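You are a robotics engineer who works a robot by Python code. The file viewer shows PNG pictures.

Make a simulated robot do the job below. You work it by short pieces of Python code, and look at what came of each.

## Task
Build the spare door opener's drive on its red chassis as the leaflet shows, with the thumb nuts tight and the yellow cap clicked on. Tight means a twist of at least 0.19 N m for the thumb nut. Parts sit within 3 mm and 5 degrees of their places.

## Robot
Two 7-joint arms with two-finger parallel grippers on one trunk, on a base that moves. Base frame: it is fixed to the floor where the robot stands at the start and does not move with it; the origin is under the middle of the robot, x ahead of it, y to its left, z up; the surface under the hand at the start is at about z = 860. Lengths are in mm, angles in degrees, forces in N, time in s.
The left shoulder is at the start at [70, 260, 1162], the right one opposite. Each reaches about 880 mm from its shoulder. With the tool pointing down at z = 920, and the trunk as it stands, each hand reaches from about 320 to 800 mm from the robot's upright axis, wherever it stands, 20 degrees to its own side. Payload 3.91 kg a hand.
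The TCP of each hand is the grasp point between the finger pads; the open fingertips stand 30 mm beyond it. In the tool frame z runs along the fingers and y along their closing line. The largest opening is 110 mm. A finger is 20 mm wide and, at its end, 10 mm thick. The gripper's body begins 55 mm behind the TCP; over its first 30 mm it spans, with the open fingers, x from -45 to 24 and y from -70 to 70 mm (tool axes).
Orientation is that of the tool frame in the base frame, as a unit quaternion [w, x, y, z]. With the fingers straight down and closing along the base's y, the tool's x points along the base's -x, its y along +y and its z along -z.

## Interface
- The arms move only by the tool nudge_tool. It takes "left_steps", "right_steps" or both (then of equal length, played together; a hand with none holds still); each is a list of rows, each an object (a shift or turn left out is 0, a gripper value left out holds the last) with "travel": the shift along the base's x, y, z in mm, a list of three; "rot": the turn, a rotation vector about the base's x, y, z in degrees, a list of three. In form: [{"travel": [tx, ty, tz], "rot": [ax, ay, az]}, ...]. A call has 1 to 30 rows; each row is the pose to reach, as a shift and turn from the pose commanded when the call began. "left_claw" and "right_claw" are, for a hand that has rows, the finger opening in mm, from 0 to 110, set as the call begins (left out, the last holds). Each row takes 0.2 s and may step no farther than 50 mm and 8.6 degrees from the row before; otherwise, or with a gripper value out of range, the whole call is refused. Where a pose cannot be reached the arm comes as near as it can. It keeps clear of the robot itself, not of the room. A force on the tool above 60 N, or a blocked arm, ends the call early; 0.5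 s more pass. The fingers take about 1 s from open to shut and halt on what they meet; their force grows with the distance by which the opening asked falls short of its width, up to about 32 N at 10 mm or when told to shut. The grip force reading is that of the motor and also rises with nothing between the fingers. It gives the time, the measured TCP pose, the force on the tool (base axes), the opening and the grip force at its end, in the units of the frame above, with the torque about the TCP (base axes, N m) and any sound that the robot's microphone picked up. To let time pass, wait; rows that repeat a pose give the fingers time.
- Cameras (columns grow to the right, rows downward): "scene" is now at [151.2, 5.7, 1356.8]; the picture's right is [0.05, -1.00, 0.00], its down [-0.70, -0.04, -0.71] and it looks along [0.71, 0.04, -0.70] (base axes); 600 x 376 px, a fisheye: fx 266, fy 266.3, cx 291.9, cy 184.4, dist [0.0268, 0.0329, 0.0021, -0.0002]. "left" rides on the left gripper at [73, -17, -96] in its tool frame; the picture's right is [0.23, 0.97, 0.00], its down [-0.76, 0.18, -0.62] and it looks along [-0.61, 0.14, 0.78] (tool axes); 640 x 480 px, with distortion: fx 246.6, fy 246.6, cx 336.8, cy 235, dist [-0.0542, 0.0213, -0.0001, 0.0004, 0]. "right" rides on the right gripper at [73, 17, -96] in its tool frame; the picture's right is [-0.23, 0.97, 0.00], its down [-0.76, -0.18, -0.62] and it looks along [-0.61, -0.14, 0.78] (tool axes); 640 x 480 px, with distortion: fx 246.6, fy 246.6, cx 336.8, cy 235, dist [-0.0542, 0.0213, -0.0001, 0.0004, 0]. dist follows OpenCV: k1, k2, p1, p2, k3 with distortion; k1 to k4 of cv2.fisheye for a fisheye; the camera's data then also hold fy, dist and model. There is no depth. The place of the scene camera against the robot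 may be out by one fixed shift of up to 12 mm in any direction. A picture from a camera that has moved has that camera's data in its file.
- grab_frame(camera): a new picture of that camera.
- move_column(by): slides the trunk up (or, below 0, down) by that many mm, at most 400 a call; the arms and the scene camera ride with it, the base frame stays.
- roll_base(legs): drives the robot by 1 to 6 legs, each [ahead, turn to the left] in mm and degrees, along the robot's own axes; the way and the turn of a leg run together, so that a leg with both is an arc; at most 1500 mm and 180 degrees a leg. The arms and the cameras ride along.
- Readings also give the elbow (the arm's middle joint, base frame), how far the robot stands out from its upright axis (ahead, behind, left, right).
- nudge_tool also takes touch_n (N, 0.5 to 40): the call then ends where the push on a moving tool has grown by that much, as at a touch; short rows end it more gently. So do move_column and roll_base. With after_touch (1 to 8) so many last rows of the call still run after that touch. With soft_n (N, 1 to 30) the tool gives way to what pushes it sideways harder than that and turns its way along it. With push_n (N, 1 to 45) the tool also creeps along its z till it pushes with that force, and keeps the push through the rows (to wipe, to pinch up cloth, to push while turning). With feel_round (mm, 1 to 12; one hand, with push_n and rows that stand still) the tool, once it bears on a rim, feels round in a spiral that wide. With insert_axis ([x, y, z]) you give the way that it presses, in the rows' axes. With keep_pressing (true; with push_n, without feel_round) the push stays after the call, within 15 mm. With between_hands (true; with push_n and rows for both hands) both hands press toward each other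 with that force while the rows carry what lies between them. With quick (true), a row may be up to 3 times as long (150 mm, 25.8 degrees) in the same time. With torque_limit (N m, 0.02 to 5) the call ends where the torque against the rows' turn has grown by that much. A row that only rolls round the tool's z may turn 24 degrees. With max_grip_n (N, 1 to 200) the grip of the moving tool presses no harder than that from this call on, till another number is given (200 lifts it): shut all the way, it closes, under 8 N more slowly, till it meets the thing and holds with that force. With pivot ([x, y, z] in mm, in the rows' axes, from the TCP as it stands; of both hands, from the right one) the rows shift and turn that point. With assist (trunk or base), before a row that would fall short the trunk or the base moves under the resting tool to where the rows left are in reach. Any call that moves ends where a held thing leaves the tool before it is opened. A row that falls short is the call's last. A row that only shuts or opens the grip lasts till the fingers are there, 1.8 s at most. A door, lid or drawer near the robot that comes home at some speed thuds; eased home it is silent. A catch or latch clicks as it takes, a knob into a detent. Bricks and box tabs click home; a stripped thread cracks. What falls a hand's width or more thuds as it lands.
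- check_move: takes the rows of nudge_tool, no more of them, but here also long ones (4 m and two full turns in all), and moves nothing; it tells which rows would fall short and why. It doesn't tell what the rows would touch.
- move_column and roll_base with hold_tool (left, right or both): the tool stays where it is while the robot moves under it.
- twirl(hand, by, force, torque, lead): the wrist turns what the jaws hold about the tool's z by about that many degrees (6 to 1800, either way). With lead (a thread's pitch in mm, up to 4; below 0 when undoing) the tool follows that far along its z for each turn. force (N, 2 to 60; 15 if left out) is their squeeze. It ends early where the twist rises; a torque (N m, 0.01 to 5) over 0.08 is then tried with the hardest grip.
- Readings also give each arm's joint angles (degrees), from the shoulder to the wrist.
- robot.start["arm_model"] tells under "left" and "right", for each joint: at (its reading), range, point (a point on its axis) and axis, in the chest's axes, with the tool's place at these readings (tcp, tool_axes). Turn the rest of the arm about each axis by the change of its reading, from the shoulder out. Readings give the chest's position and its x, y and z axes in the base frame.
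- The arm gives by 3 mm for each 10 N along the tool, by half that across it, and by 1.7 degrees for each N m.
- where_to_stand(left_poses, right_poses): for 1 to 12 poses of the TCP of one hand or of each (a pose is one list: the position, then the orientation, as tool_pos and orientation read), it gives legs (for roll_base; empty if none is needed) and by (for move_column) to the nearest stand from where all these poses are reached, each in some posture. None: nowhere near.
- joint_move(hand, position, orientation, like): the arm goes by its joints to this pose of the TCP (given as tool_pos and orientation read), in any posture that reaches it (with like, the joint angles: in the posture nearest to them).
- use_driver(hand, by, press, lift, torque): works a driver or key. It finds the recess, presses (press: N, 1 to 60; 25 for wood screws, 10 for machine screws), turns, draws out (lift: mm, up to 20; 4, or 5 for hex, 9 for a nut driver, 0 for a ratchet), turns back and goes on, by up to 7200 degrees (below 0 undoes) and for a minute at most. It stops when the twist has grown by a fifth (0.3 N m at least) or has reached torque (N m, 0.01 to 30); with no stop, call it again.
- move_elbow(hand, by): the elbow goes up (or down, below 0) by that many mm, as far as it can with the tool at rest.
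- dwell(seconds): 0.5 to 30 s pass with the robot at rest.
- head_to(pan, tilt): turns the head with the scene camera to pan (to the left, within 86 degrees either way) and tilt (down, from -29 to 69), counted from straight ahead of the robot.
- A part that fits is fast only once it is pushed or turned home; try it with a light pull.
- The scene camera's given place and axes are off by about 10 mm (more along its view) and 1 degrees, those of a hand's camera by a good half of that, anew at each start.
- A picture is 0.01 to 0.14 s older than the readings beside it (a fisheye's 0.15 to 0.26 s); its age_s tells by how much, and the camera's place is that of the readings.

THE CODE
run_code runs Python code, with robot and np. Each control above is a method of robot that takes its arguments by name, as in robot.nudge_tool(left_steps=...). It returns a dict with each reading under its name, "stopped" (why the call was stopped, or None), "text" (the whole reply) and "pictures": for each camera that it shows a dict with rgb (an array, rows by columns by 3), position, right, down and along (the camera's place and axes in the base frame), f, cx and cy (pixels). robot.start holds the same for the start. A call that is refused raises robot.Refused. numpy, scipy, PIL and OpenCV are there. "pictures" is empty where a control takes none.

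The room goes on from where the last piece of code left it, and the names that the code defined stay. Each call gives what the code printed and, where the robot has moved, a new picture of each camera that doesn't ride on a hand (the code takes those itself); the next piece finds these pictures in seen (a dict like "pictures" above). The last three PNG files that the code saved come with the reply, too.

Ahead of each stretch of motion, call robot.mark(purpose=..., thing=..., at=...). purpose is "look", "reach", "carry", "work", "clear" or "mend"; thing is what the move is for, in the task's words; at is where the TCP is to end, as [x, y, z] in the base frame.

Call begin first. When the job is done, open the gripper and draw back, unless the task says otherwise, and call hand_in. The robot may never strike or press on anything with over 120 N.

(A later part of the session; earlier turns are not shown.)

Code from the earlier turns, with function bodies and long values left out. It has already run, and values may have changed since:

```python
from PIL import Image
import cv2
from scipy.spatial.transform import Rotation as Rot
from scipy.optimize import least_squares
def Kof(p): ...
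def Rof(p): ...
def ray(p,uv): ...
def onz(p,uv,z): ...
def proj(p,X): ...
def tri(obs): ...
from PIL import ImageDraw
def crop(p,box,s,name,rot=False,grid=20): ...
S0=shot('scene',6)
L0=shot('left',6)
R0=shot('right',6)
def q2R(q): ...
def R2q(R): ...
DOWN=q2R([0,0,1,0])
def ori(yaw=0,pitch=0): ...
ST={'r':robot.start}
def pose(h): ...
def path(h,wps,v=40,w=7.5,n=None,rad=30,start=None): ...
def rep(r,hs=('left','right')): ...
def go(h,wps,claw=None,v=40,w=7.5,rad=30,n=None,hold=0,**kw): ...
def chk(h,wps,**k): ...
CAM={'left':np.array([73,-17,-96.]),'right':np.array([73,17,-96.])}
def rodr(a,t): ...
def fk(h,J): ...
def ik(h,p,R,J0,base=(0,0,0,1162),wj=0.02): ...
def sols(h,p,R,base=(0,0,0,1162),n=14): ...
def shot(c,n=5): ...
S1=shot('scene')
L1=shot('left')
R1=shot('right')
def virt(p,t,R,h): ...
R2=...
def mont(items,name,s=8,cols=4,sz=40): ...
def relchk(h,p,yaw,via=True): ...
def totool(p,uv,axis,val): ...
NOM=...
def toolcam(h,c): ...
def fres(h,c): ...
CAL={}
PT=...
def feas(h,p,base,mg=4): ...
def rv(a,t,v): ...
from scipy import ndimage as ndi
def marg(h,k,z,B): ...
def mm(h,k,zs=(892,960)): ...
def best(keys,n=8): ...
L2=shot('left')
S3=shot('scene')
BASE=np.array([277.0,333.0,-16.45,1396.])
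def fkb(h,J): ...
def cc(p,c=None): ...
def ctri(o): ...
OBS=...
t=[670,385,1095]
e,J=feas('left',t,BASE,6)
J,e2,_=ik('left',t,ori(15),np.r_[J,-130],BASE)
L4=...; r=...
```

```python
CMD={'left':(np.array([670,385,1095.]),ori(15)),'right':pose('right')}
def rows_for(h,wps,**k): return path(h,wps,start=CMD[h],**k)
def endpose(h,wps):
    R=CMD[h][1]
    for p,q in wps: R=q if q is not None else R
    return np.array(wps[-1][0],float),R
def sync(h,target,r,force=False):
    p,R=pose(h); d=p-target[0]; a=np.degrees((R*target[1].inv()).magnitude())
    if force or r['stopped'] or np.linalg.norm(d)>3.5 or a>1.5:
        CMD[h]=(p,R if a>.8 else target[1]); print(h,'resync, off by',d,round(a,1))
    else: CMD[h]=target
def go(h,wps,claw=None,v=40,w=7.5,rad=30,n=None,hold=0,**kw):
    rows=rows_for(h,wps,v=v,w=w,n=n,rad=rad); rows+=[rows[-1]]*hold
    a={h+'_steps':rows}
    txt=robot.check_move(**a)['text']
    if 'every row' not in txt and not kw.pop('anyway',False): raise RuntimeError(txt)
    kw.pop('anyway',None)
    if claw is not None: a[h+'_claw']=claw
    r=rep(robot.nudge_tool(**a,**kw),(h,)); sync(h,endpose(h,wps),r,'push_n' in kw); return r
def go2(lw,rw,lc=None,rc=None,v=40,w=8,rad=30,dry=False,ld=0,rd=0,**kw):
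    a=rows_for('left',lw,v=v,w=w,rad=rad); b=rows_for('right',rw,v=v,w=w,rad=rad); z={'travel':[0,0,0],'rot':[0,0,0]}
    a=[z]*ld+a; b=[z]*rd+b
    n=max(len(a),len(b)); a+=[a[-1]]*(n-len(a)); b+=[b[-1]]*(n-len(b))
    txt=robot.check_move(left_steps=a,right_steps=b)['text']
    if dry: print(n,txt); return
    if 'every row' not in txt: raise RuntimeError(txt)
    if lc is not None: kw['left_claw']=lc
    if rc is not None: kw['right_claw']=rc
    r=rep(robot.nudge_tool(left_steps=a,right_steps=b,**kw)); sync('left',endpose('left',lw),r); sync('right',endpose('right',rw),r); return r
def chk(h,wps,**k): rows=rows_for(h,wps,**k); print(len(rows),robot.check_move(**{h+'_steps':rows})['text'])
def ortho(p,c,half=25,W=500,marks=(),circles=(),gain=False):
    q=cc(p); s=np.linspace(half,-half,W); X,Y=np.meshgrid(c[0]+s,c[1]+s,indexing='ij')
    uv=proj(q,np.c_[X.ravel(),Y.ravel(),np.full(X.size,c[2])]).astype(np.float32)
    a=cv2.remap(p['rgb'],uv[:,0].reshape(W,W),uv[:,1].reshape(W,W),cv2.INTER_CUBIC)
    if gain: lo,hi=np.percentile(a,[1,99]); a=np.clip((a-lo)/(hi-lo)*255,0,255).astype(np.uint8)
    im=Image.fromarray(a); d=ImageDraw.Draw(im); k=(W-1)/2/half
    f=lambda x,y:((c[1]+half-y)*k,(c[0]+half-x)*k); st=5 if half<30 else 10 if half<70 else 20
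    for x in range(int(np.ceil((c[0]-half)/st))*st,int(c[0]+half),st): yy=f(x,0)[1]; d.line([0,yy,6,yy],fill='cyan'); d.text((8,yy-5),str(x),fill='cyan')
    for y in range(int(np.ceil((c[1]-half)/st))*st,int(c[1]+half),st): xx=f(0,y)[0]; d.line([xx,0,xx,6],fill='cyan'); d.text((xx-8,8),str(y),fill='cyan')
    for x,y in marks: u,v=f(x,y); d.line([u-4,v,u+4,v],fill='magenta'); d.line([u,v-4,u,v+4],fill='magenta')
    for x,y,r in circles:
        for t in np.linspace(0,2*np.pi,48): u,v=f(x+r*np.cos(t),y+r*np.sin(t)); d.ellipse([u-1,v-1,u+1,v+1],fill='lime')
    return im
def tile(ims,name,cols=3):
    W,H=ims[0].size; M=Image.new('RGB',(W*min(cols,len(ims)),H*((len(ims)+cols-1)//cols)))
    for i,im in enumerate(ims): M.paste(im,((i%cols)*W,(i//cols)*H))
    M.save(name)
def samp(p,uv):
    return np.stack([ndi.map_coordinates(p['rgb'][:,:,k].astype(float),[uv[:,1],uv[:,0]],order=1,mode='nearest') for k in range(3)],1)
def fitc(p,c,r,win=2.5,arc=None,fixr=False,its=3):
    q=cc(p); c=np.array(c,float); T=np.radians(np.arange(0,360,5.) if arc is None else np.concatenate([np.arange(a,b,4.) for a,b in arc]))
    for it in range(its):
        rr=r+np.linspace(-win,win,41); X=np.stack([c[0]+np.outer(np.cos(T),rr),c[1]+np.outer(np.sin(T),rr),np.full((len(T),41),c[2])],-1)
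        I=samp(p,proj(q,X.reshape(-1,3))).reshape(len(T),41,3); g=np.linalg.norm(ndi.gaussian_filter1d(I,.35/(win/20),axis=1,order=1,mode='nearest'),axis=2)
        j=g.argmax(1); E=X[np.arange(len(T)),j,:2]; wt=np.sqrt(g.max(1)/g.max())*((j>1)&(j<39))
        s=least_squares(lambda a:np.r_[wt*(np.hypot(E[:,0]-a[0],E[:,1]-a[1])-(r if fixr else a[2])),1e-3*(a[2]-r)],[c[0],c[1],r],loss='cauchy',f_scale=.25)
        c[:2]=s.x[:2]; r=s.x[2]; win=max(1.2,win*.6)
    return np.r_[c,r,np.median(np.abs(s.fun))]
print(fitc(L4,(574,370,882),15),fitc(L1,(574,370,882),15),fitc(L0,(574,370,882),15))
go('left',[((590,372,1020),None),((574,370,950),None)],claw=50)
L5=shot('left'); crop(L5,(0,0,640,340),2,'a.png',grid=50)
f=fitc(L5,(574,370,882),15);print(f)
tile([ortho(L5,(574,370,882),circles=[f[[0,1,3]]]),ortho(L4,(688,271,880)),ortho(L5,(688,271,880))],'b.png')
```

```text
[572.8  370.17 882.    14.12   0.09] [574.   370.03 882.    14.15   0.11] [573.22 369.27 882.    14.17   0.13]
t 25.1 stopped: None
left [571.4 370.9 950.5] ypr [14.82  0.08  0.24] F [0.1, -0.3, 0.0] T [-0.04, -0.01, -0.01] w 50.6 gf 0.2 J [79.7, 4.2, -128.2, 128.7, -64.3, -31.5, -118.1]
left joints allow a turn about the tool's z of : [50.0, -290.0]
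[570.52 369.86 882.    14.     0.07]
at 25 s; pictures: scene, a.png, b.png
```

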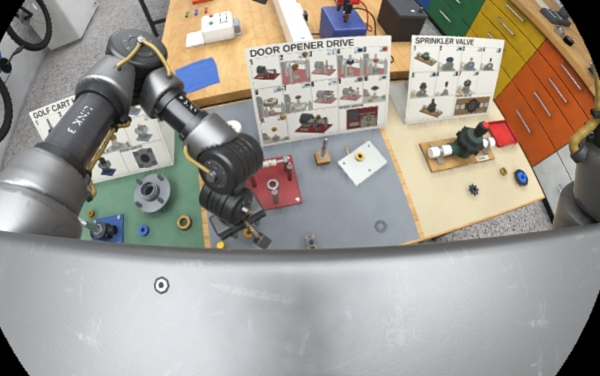

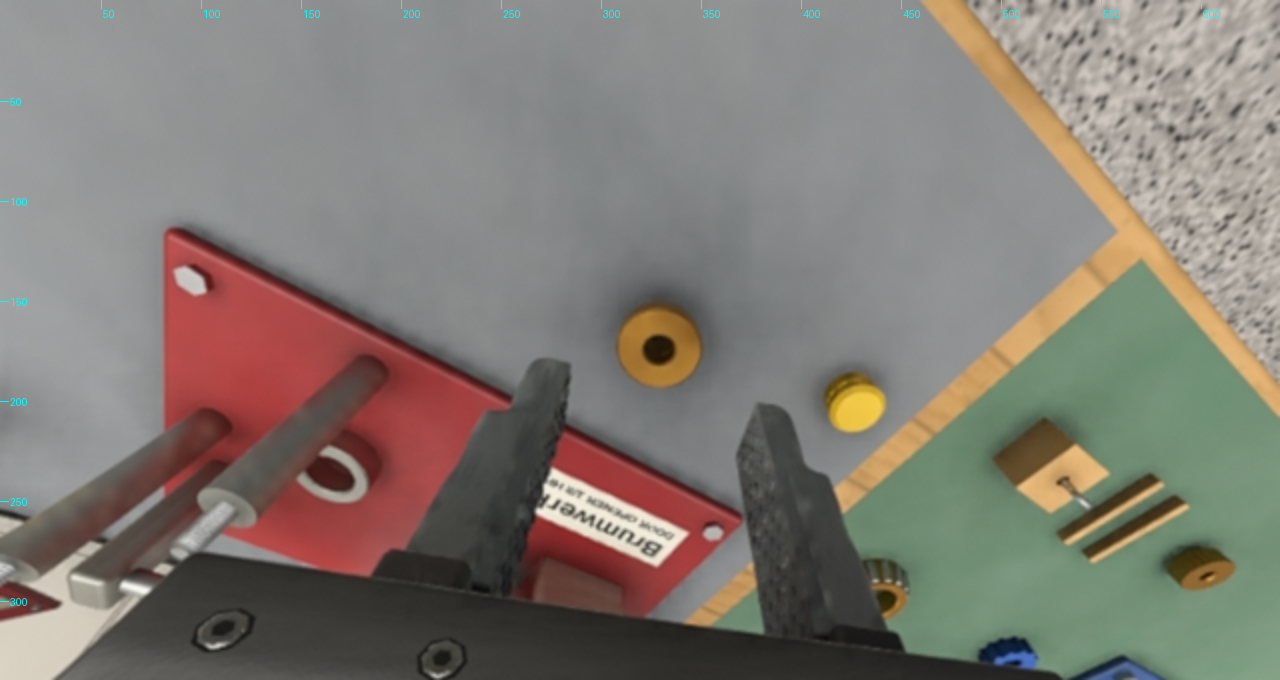

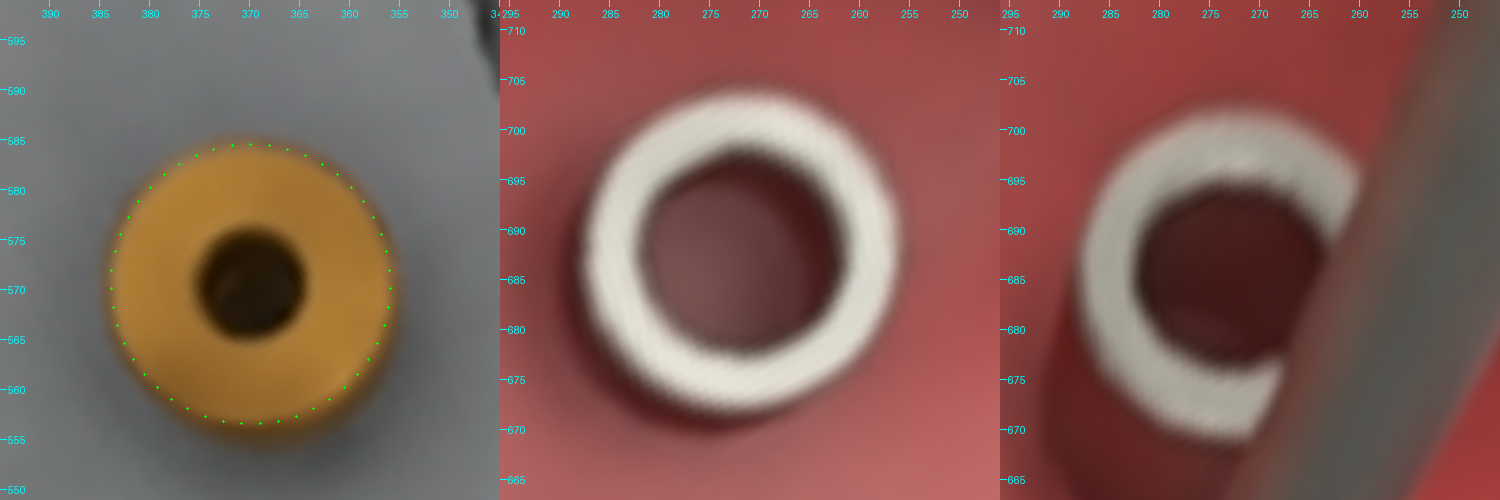

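```python
def shot(c,n=5):
    ps=[robot.grab_frame(camera=c) for i in range(n+1)][1:]
    p=dict(ps[-1]['pictures'][c]); p['rgb']=np.mean([q['pictures'][c]['rgb'] for q in ps],0).round().astype(np.uint8); p['cam']=c
    if c!='scene':
        p['tcp'],p['R']=CMD[c]; p['read']=pose(c); p['J']=ST['r'][c+'_joint angles']; p['w']=ST['r'][c+'_grip_width']; p['fk']=fkb(c,p['J'])
        Rp=Rot.from_matrix(Rof(p))*NOM[c][1].inv(); p['pic']=(p['position']-Rp.apply(CAM[c]),Rp)
        print(c,'cmd',p['tcp'],'read',p['read'][0]-p['tcp'],'fk',p['fk'][0]-p['tcp'],'pic',p['pic'][0]-p['tcp'],'rot',*[(p[k][1]*p['R'].inv()).as_rotvec(degrees=True) for k in('read','fk','pic')])
    return p
L5=shot('left',8); L5b=shot('left',2)
L4['tcp'],L4['R']=np.array([670,385,1095.]),ori(15)
tile([ortho(p,(688,271,880),20,400) for p in (L1,L4,L5,R1,L0,L2)],'a.png')
mont([(R2,(401,232),30),(R2,(430,168),36),(R2,(426,196),30),(R0,(578,140),40),(S0,(165,201),20),(S1,(141,258),20)],'b.png',s=11,cols=3)
print(fitc(L5,(573,370,882),14),fitc(L5,(573,370,882),5.5))
```

```text
left cmd [574. 370. 950.] read [-2.6  0.9  0.5] fk [ 0.25 -0.43  1.08] pic [-1.86  1.46  0.77] rot [ 0.21  0.14 -0.18] [ 0.3   0.03 -0.25] [ 0.08 -0.02 -0.17]
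left cmd [574. 370. 950.] read [-2.6  0.9  0.5] fk [ 0.25 -0.43  1.08] pic [-1.86  1.46  0.77] rot [ 0.21  0.14 -0.18] [ 0.3   0.03 -0.25] [ 0.08 -0.02 -0.17]
[573.02 368.63 882.    13.92   0.09] [573.15 368.64 882.     5.5    0.06]
at 25 s; pictures: a.png, b.png
```

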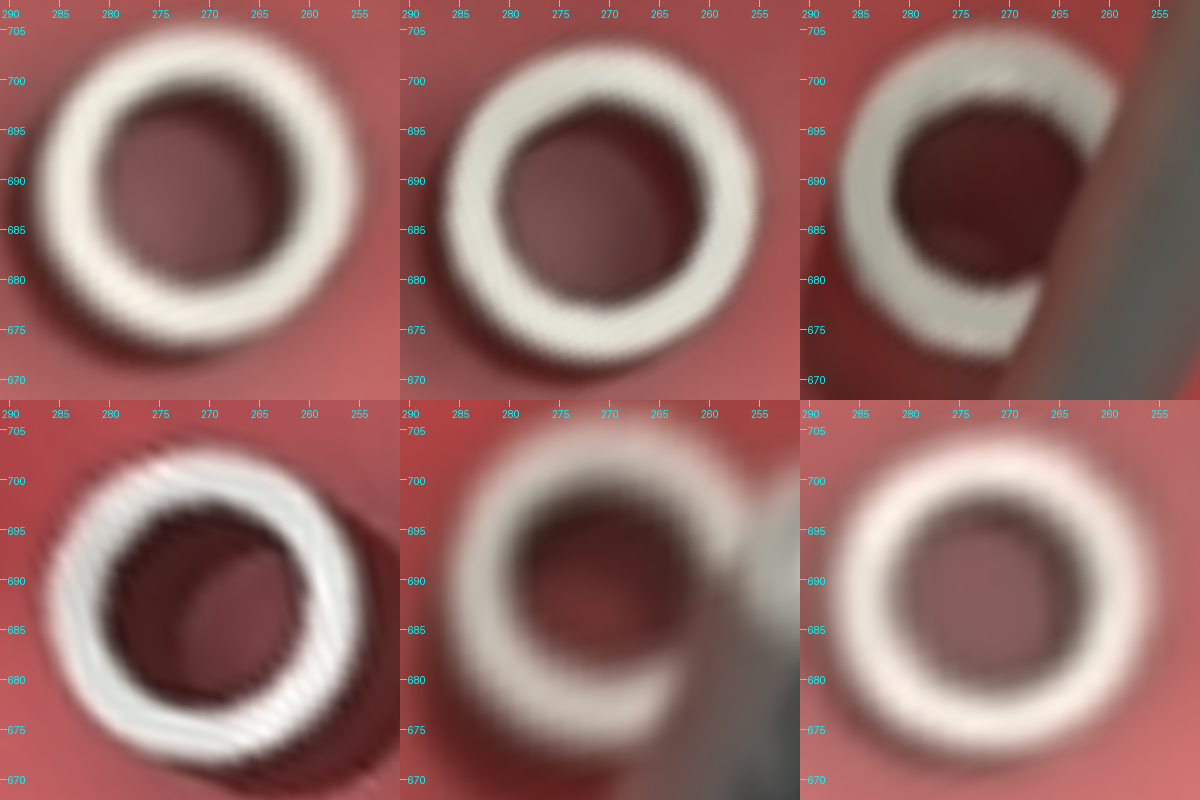

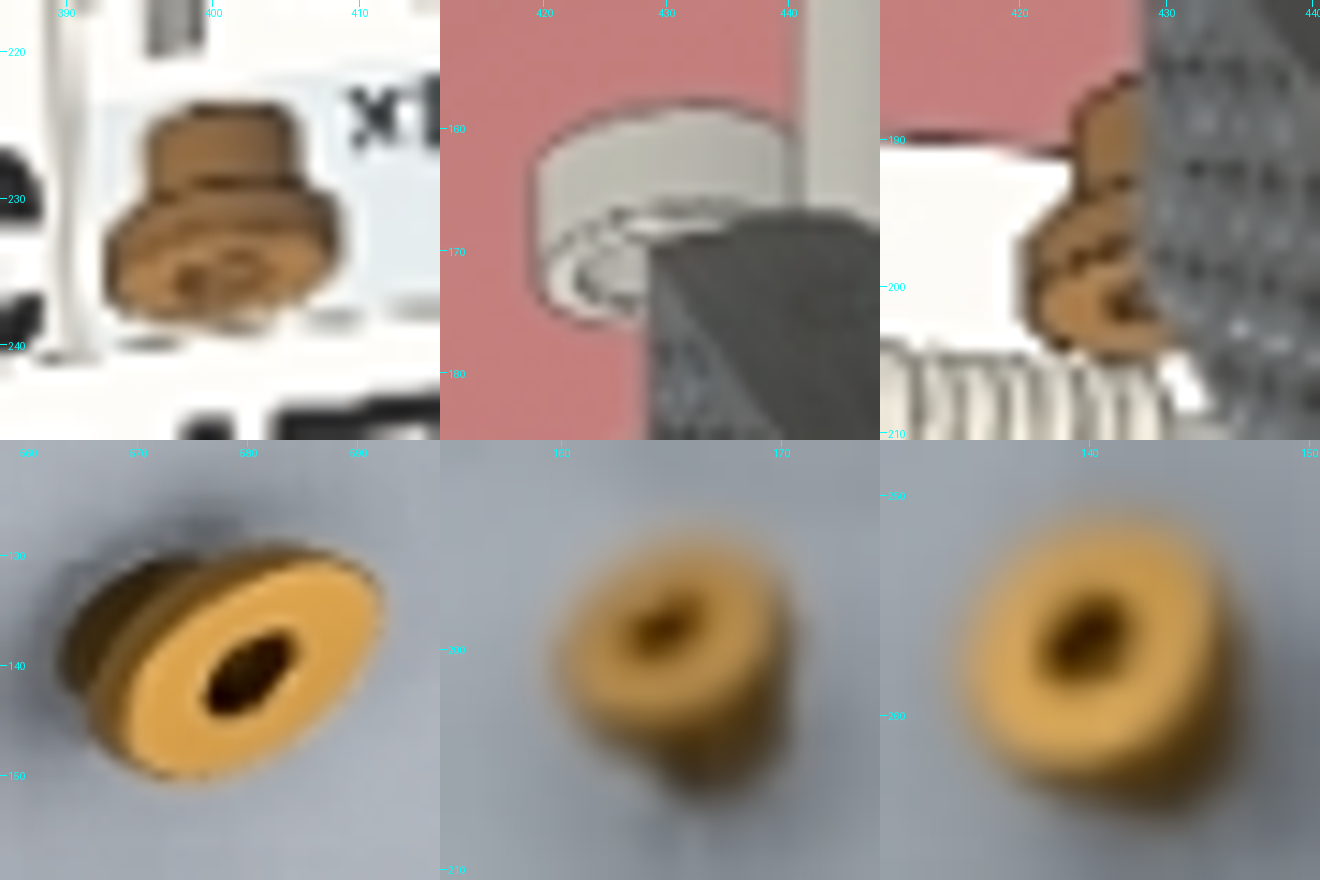

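```python
Z={'travel':[0,0,0],'rot':[0,0,0]}
def grip(h,w,**kw): return rep(robot.nudge_tool(**{h+'_steps':[Z],h+'_claw':w},**kw),(h,))
robot.mark(purpose='reach',thing='bronze bush',at=[573,369,906])
go('left',[((573.2,368.8,906),None)],claw=42,v=20)
L6a=shot('left',3)
grip('left',0)
L6=shot('left')
for p in (L6a,L6):
    for z in (879,882): print(fitc(p,(573,369,z),5.5),fitc(p,(573,369,z),14,arc=[(-30,60),(150,240)]))
crop(L6,(230,130,430,300),5,'a.png')
```

```text
t 26.2 stopped: None
left [573.  370.8 907.3] ypr [14.82  0.07  0.36] F [0.0, -0.4, 0.7] T [-0.03, -0.03, -0.06] w 42.6 gf 0.1 J [71.9, 7.6, -126.9, 121.0, -64.2, -34.9, -127.5]
left joints allow a turn about the tool's z of : [50.0, -300.0]
left cmd [573.2 368.8 906. ] read [-0.2  2.   1.3] fk [2.32 1.05 0.41] pic [0.35 3.02 0.33] rot [ 0.33  0.16 -0.18] [ 0.26  0.04 -0.2 ] [ 0.16  0.06 -0.23]
t 26.9 stopped: None
left [573.2 370.8 907.3] ypr [15.17 -0.03  0.23] F [-0.6, 0.4, 0.2] T [0.02, -0.02, 0.0] w 0.0 gf 24.4 J [71.9, 7.6, -126.9, 121.0, -64.2, -34.9, -127.3]
left_mean force : [-0.25, -0.04, -0.17]
right_mean force : [0.24, -0.22, 0.09]
left joints allow a turn about the tool's z of : [50.0, -300.0]
left cmd [573.2 368.8 906. ] read [0.  2.  1.3] fk [2.32 1.05 0.41] pic [0.52 2.36 0.59] rot [0.23 0.03 0.17] [0.26 0.03 0.  ] [0.09 0.14 0.08]
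[572.38 370.37 879.     5.85   0.25] [573.74 367.51 879.    13.09   0.26]
[573.7  368.89 882.     5.67   0.23] [573.1  366.32 882.    13.91   0.21]
[571.17 369.55 879.     5.7    0.26] [573.33 368.74 879.    12.95   0.14]
[574.47 368.99 882.     5.58   0.21] [573.32 368.18 882.    13.95   0.09]
at 27 s; pictures: scene, a.png
```

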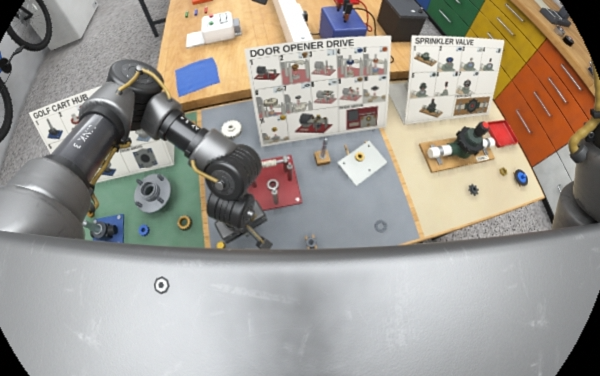

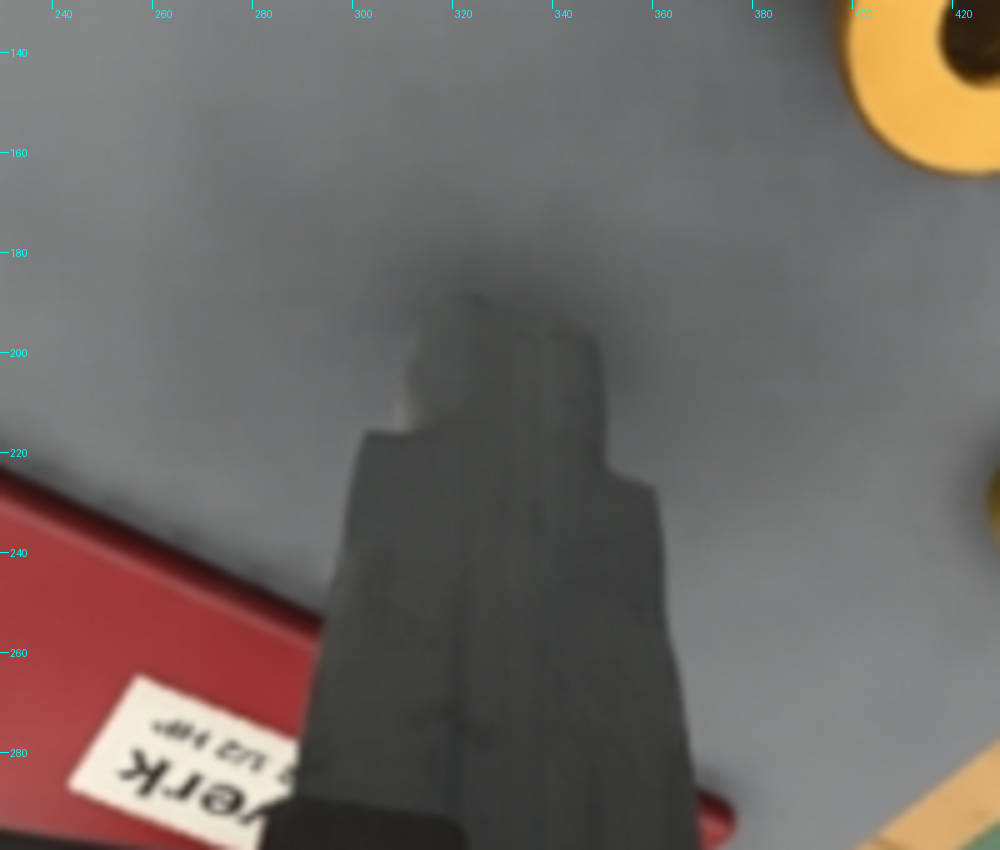

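```python
print(ST['r']['text'])
L7=shot('left')
crop(L6a,(230,130,430,300),5,'a.png');crop(L7,(0,0,640,340),2,'b.png',grid=50);crop(L5,(230,130,430,300),5,'c.png')
print(onz(cc(L7),(426,136),882))
```

```text
time_s: 26.9
left_tool_pos: [573.2, 370.8, 907.3]
left_orientation: [0.0, -0.132, 0.991, 0.002]
left_contact_force: [-0.6, 0.4, 0.2]
left_mean force: [-0.25, -0.04, -0.17]
left_wrist_torque: [0.02, -0.02, 0.0]
left_grip_width: 0.0
left_grip_force: 24.4
left_joint angles: [71.9, 7.6, -126.9, 121.0, -64.2, -34.9, -127.3]
left_elbow: [760.8, 486.2, 1259.7]
right_tool_pos: [900.1, 189.1, 1342.2]
right_orientation: [0.347, 0.096, 0.932, -0.037]
right_contact_force: [-0.1, -0.9, -0.1]
right_mean force: [0.24, -0.22, 0.09]
right_wrist_torque: [-0.01, 0.04, -0.03]
right_grip_width: 110.0
right_grip_force: 0.0
right_joint angles: [136.0, -13.7, -134.4, 85.3, -41.7, 7.8, -172.8]
right_elbow: [557.1, 95.5, 1643.2]
left joints allow a turn about the tool's z of: [50.0, -300.0]
trunk travel left (down, up): [-906.0, 34.0]
robot x, y, heading: [278.1, 331.8, -16.4]
stands out: [673.0, 284.0, 365.0, 329.0]
chest position: [274.0, 333.9, 1396.7]
chest axes: [[0.9589, -0.2836, -0.0001], [0.2836, 0.9589, 0.0], [0.0001, -0.0001, 1.0]]
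head pan, tilt: [0.0, 67.1]
left cmd [573.2 368.8 906. ] read [0.  2.  1.3] fk [2.32 1.05 0.41] pic [0.52 2.36 0.59] rot [0.23 0.03 0.17] [0.26 0.03 0.  ] [0.09 0.14 0.08]
[516.67 388.72 882.  ]
at 27 s; pictures: a.png, b.png, c.png
```

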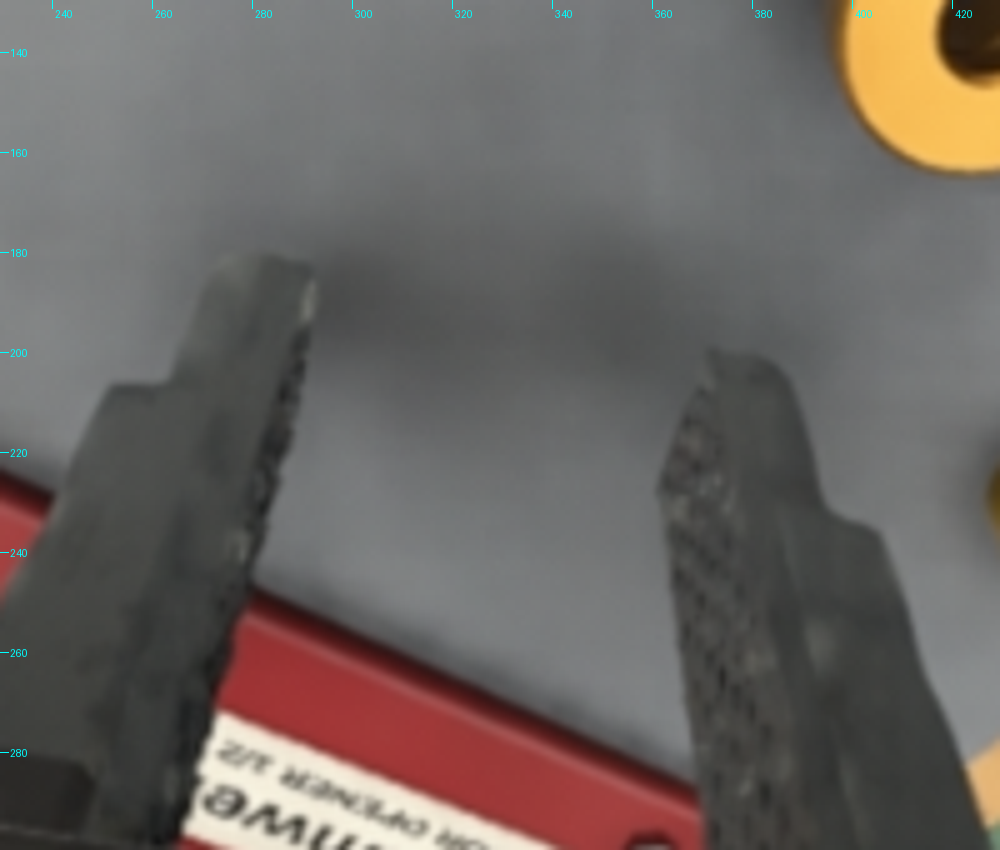

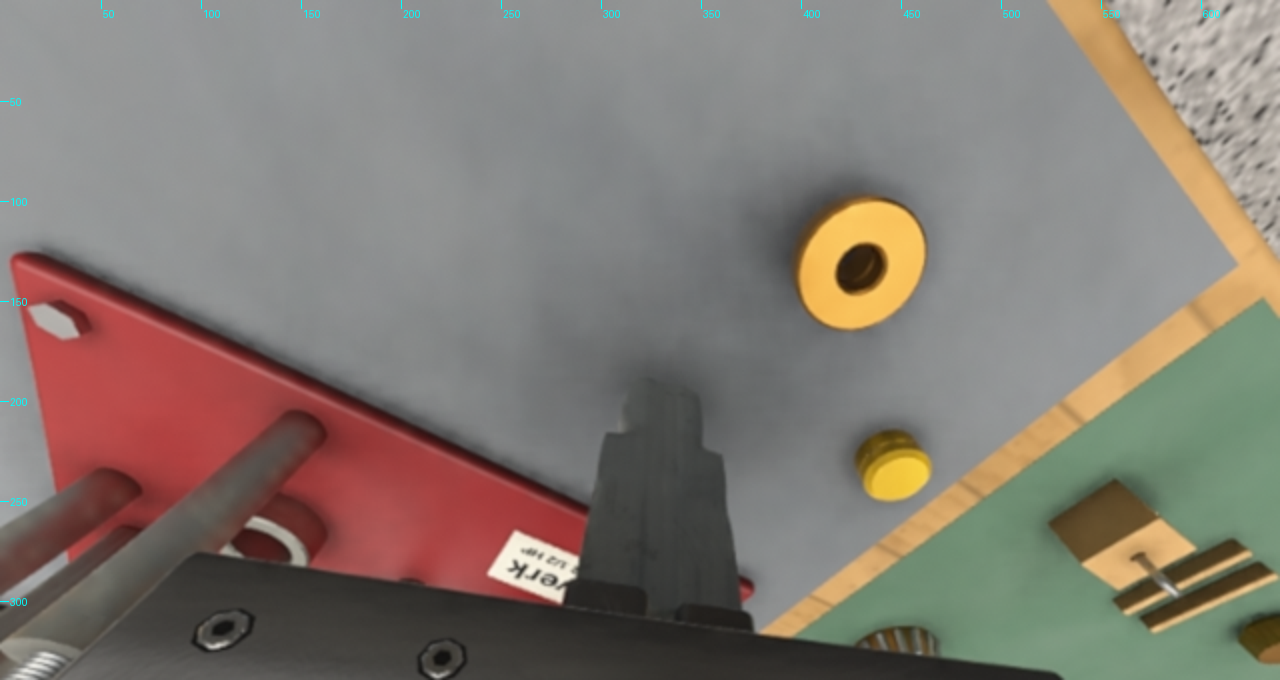

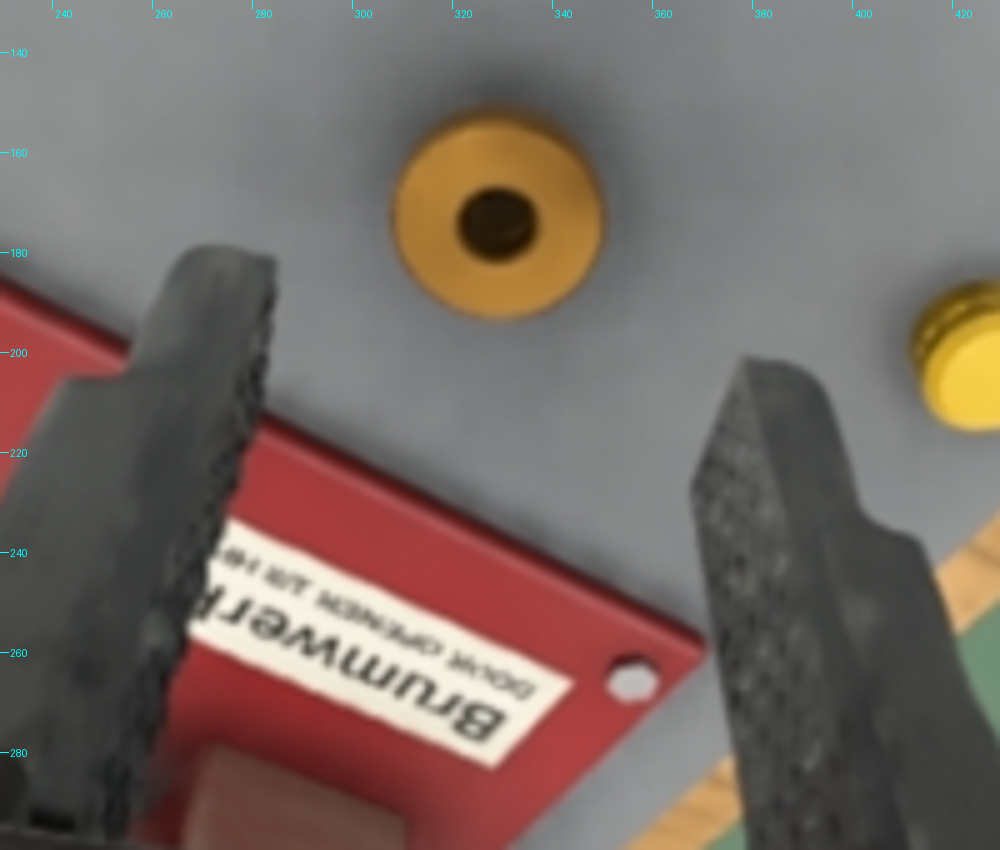

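```python
c=onz(cc(L7),(431,133.5),882); f=fitc(L7,c,5.5); print(f,fitc(L7,c,14))
bx,by=f[:2]
robot.mark(purpose='mend',thing='bronze bush',at=[float(bx),float(by),906])
go('left',[((570,370,935),None),((bx,by,935),None),((bx,by,906),None)],claw=46,v=20,rad=12)
L8=shot('left'); crop(L8,(200,100,460,300),4,'a.png'); print(fitc(L8,(bx,by,882),5.5))
```

```text
[515.21 389.92 882.     5.68   0.04] [515.21 389.88 882.    13.78   0.  ]
t 28.6 stopped: None
left [514.7 389.4 905.9] ypr [15.06  0.1   0.13] F [-0.3, -0.1, -0.3] T [-0.03, 0.04, 0.0] w 45.8 gf 0.0 J [67.4, 1.6, -130.7, 127.6, -70.2, -42.4, -111.8]
left joints allow a turn about the tool's z of : [60.0, -280.0]
left cmd [515.21 389.92 906.  ] read [-0.51 -0.52 -0.1 ] fk [ 2.01 -0.91  0.02] pic [ 0.91  2.06 -0.71] rot [0.1  0.13 0.06] [0.15 0.11 0.04] [0.08 0.05 0.03]
[513.6  391.79 882.     5.44   0.11]
at 29 s; pictures: scene, a.png
```

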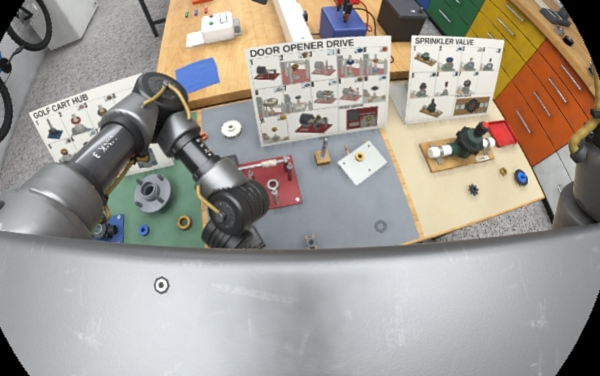

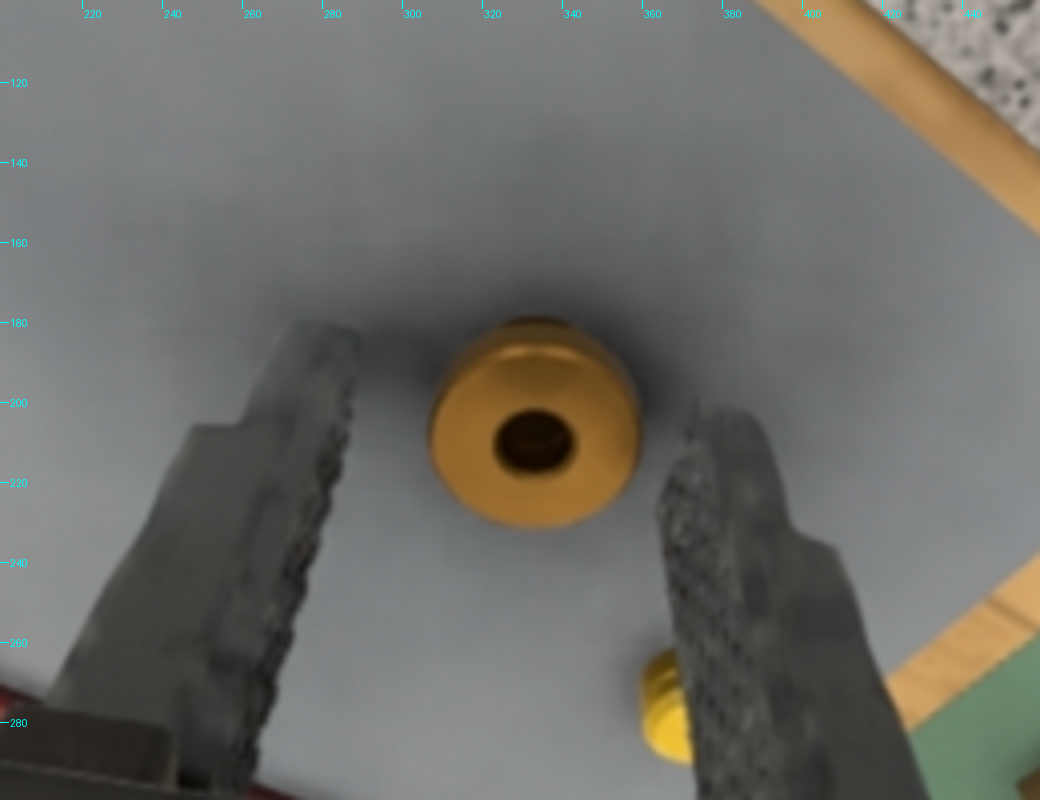

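```python
def intool(p,X): return p['R'].inv().apply(np.array(X[:3],float)-p['tcp'])
robot.mark(purpose='reach',thing='bronze bush',at=[514,392,906])
go('left',[((514.0,391.8,906),None)],claw=0,max_grip_n=30,hold=3)
L9=shot('left'); crop(L9,(200,100,460,300),4,'a.png'); f=fitc(L9,(514,392,882),5.5);print(f,intool(L9,f))
```

```text
t 29.5 stopped: None
left [512.9 391.8 905.3] ypr [15.06  0.1   0.13] F [0.3, 0.0, 0.5] T [-0.04, 0.0, 0.02] w 28.7 gf 31.8 J [67.2, 1.5, -130.9, 127.8, -70.4, -42.8, -111.3]
left_mean force : [0.17, -0.1, 0.4]
right_mean force : [-0.24, 0.37, 0.06]
left joints allow a turn about the tool's z of : [60.0, -280.0]
left cmd [514.  391.8 906. ] read [-1.1  0.  -0.7] fk [ 1.81 -1.58 -0.27] pic [-0.75  1.36 -0.38] rot [0.1  0.13 0.06] [0.09 0.06 0.1 ] [0.1  0.04 0.14]
[513.61 391.34 882.     5.25   0.13] [ 0.5  -0.34 24.  ]
at 30 s; pictures: scene, a.png
```

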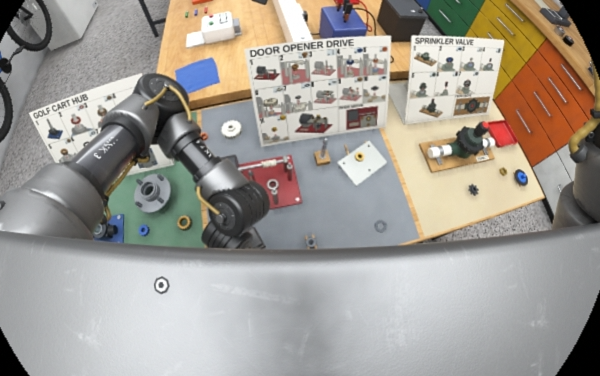

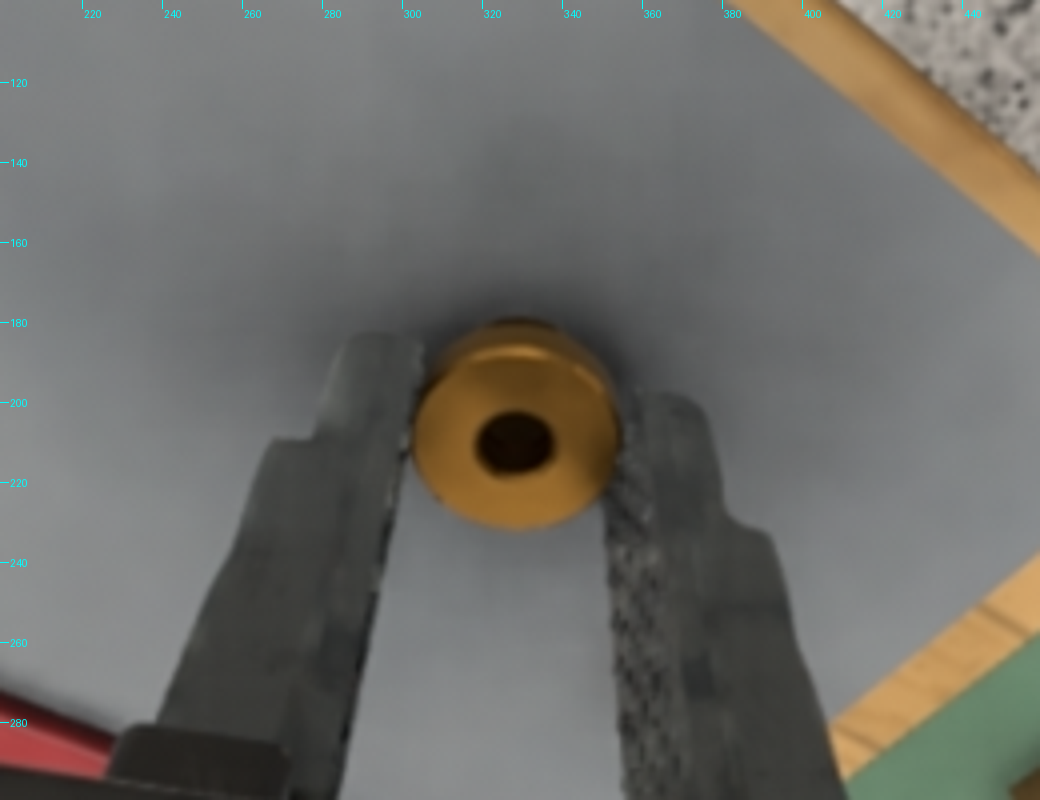

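```python
robot.mark(purpose='carry',thing='bronze bush',at=[688,271,910])
go('left',[((520,388,965),None),((600,335,1028),None),((688.5,271,1028),None),((688.5,271,985),None)],v=35,rad=25)
L10=shot('left'); crop(L10,(150,50,500,300),3,'a.png')
f=fitc(L10,(688,271,961),5.5);print(f,intool(L10,f))
g=fitc(L10,(688,271,880),10.3);print(g,intool(L10,g))
for p in (L0,L1,L2,L4,R1): print(fitc(p,(688,271,880),10.3))
tile([ortho(L10,(688,271,880),circles=[g[[0,1,3]]])],'b.png')
```

```text
t 32.0 stopped: None
left [689.8 270.1 985.9] ypr [15.06  0.1   0.13] F [-0.1, 0.0, -0.5] T [0.0, -0.03, 0.03] w 28.7 gf 32.2 J [85.8, 4.8, -116.8, 104.1, -64.6, -10.3, -140.6]
left joints allow a turn about the tool's z of : [40.0, -310.0]
left cmd [688.5 271.  985. ] read [ 1.3 -0.9  0.9] fk [ 3.89 -0.73 -0.73] pic [ 2.83  1.37 -0.7 ] rot [0.1  0.13 0.06] [0.19 0.09 0.  ] [ 0.11  0.06 -0.02]
[688.26 270.72 961.     5.51   0.1 ] [ 0.3  -0.21 24.  ]
[685.53 270.52 880.    10.5    0.06] [  2.99   0.3  105.  ]
[690.28 270.77 880.     9.77   0.11]
[689.49 271.26 880.    10.43   0.11]
[688.42 271.92 880.    10.23   0.15]
[687.56 270.82 880.    10.55   0.06]
[687.3  270.56 880.    10.57   0.18]
at 32 s; pictures: scene, a.png, b.png
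```

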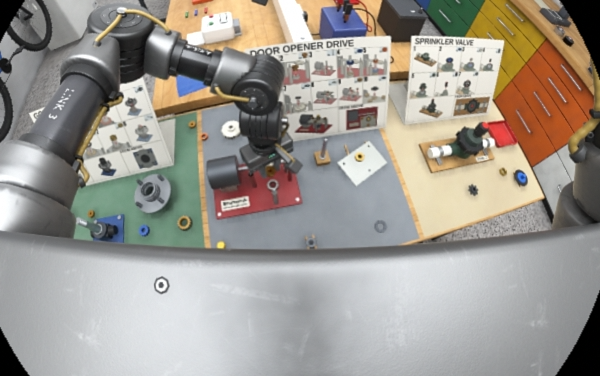

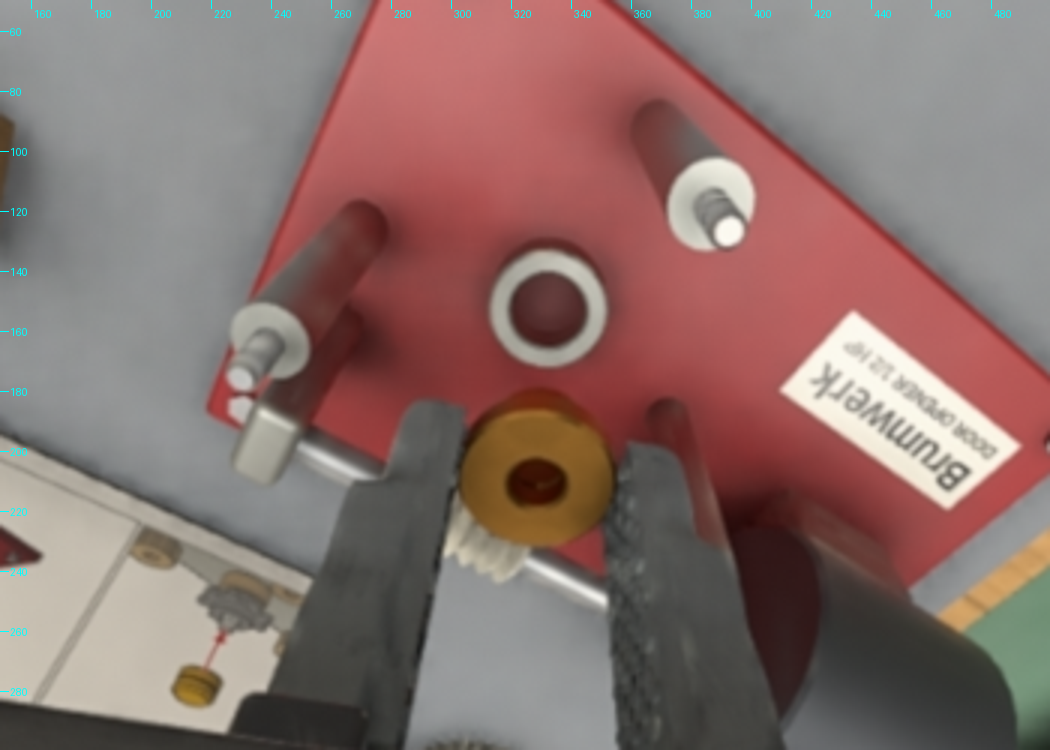

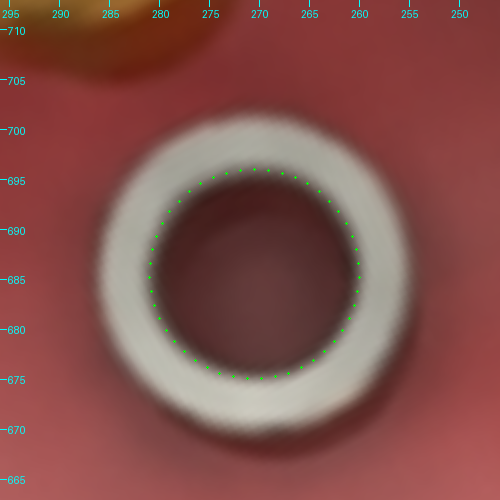

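```python
FT={'seat':[688,271,880,10.5],'sF':[638.5,274.5,960,2.4],'sL':[704,321.5,960,2.4],'sR':[695,218,960,2.4],'pF':[638.5,274.5,945,7],'pL':[704,321.5,945,7],'pR':[695,218,945,7]}
V=dict(L0=L0,L1=L1,L2=L2,L4=L4,L5=L5,L7=L7,L10=L10,R0=R0,R1=R1)
for k,uv,z in [('b1',(185.8,47.5),868),('b2',(356.2,110.3),868),('b3',(188,150.5),868),('l1',(292.8,93.7),865),('l2',(348.5,114),865),('l3',(341,135),865),('l4',(287.3,116.5),865)]:
    FT[k]=list(onz(cc(L1),uv,z))+[4.3 if k[0]=='b' else 0]
def corner(p,uv):
    g=p['rgb'][:,:,1].astype(np.float32); return cv2.cornerSubPix(g,np.array([[uv]],np.float32),(4,4),(-1,-1),(3,40,.01))[0,0].astype(float)
VIS={'L0':'b2 l1 l2 l3 l4','L1':'seat sF sL sR pF pL pR b1 b2 l1 l2 l3 l4','L2':'seat b2 b3 l1 l2 l3 l4','L4':'seat sF sL sR pF pL pR b2 l1 l2 l3 l4','L5':'b1 b2 l2 l3','L7':'b1','L10':'seat sF sR pF pR l1 l2 l3 l4','R0':'b2 l1 l2 l3 l4 pF pL','R1':'seat sR sL pF pL pR b1 b3 l1 l4'}
OB={}
def measure(vn,keys):
    p=V[vn]; ims=[]
    for k in keys.split():
        X=FT[k]
        if X[3]>0:
            f=fitc(p,X[:3],X[3],win=2.2 if X[3]<3 else 3,its=4,fixr=X[3]<3); uv=proj(cc(p),f[:3])[0]
        else:
            uv=corner(p,proj(cc(p),X[:3])[0]); f=np.r_[onz(cc(p),uv,X[2]),0]
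        OB[vn,k]=uv; im=ortho(p,X[:3],13,150,marks=[f[:2]],circles=[f[[0,1,3]]] if X[3]>3 else []); ImageDraw.Draw(im).text((50,135),vn+' '+k,fill='yellow'); ims.append(im)
    return ims
ims=sum([measure(v,k) for v,k in VIS.items()],[]); tile(ims,'a.png',10)
```

```text
at 32 s; pictures: a.png
```

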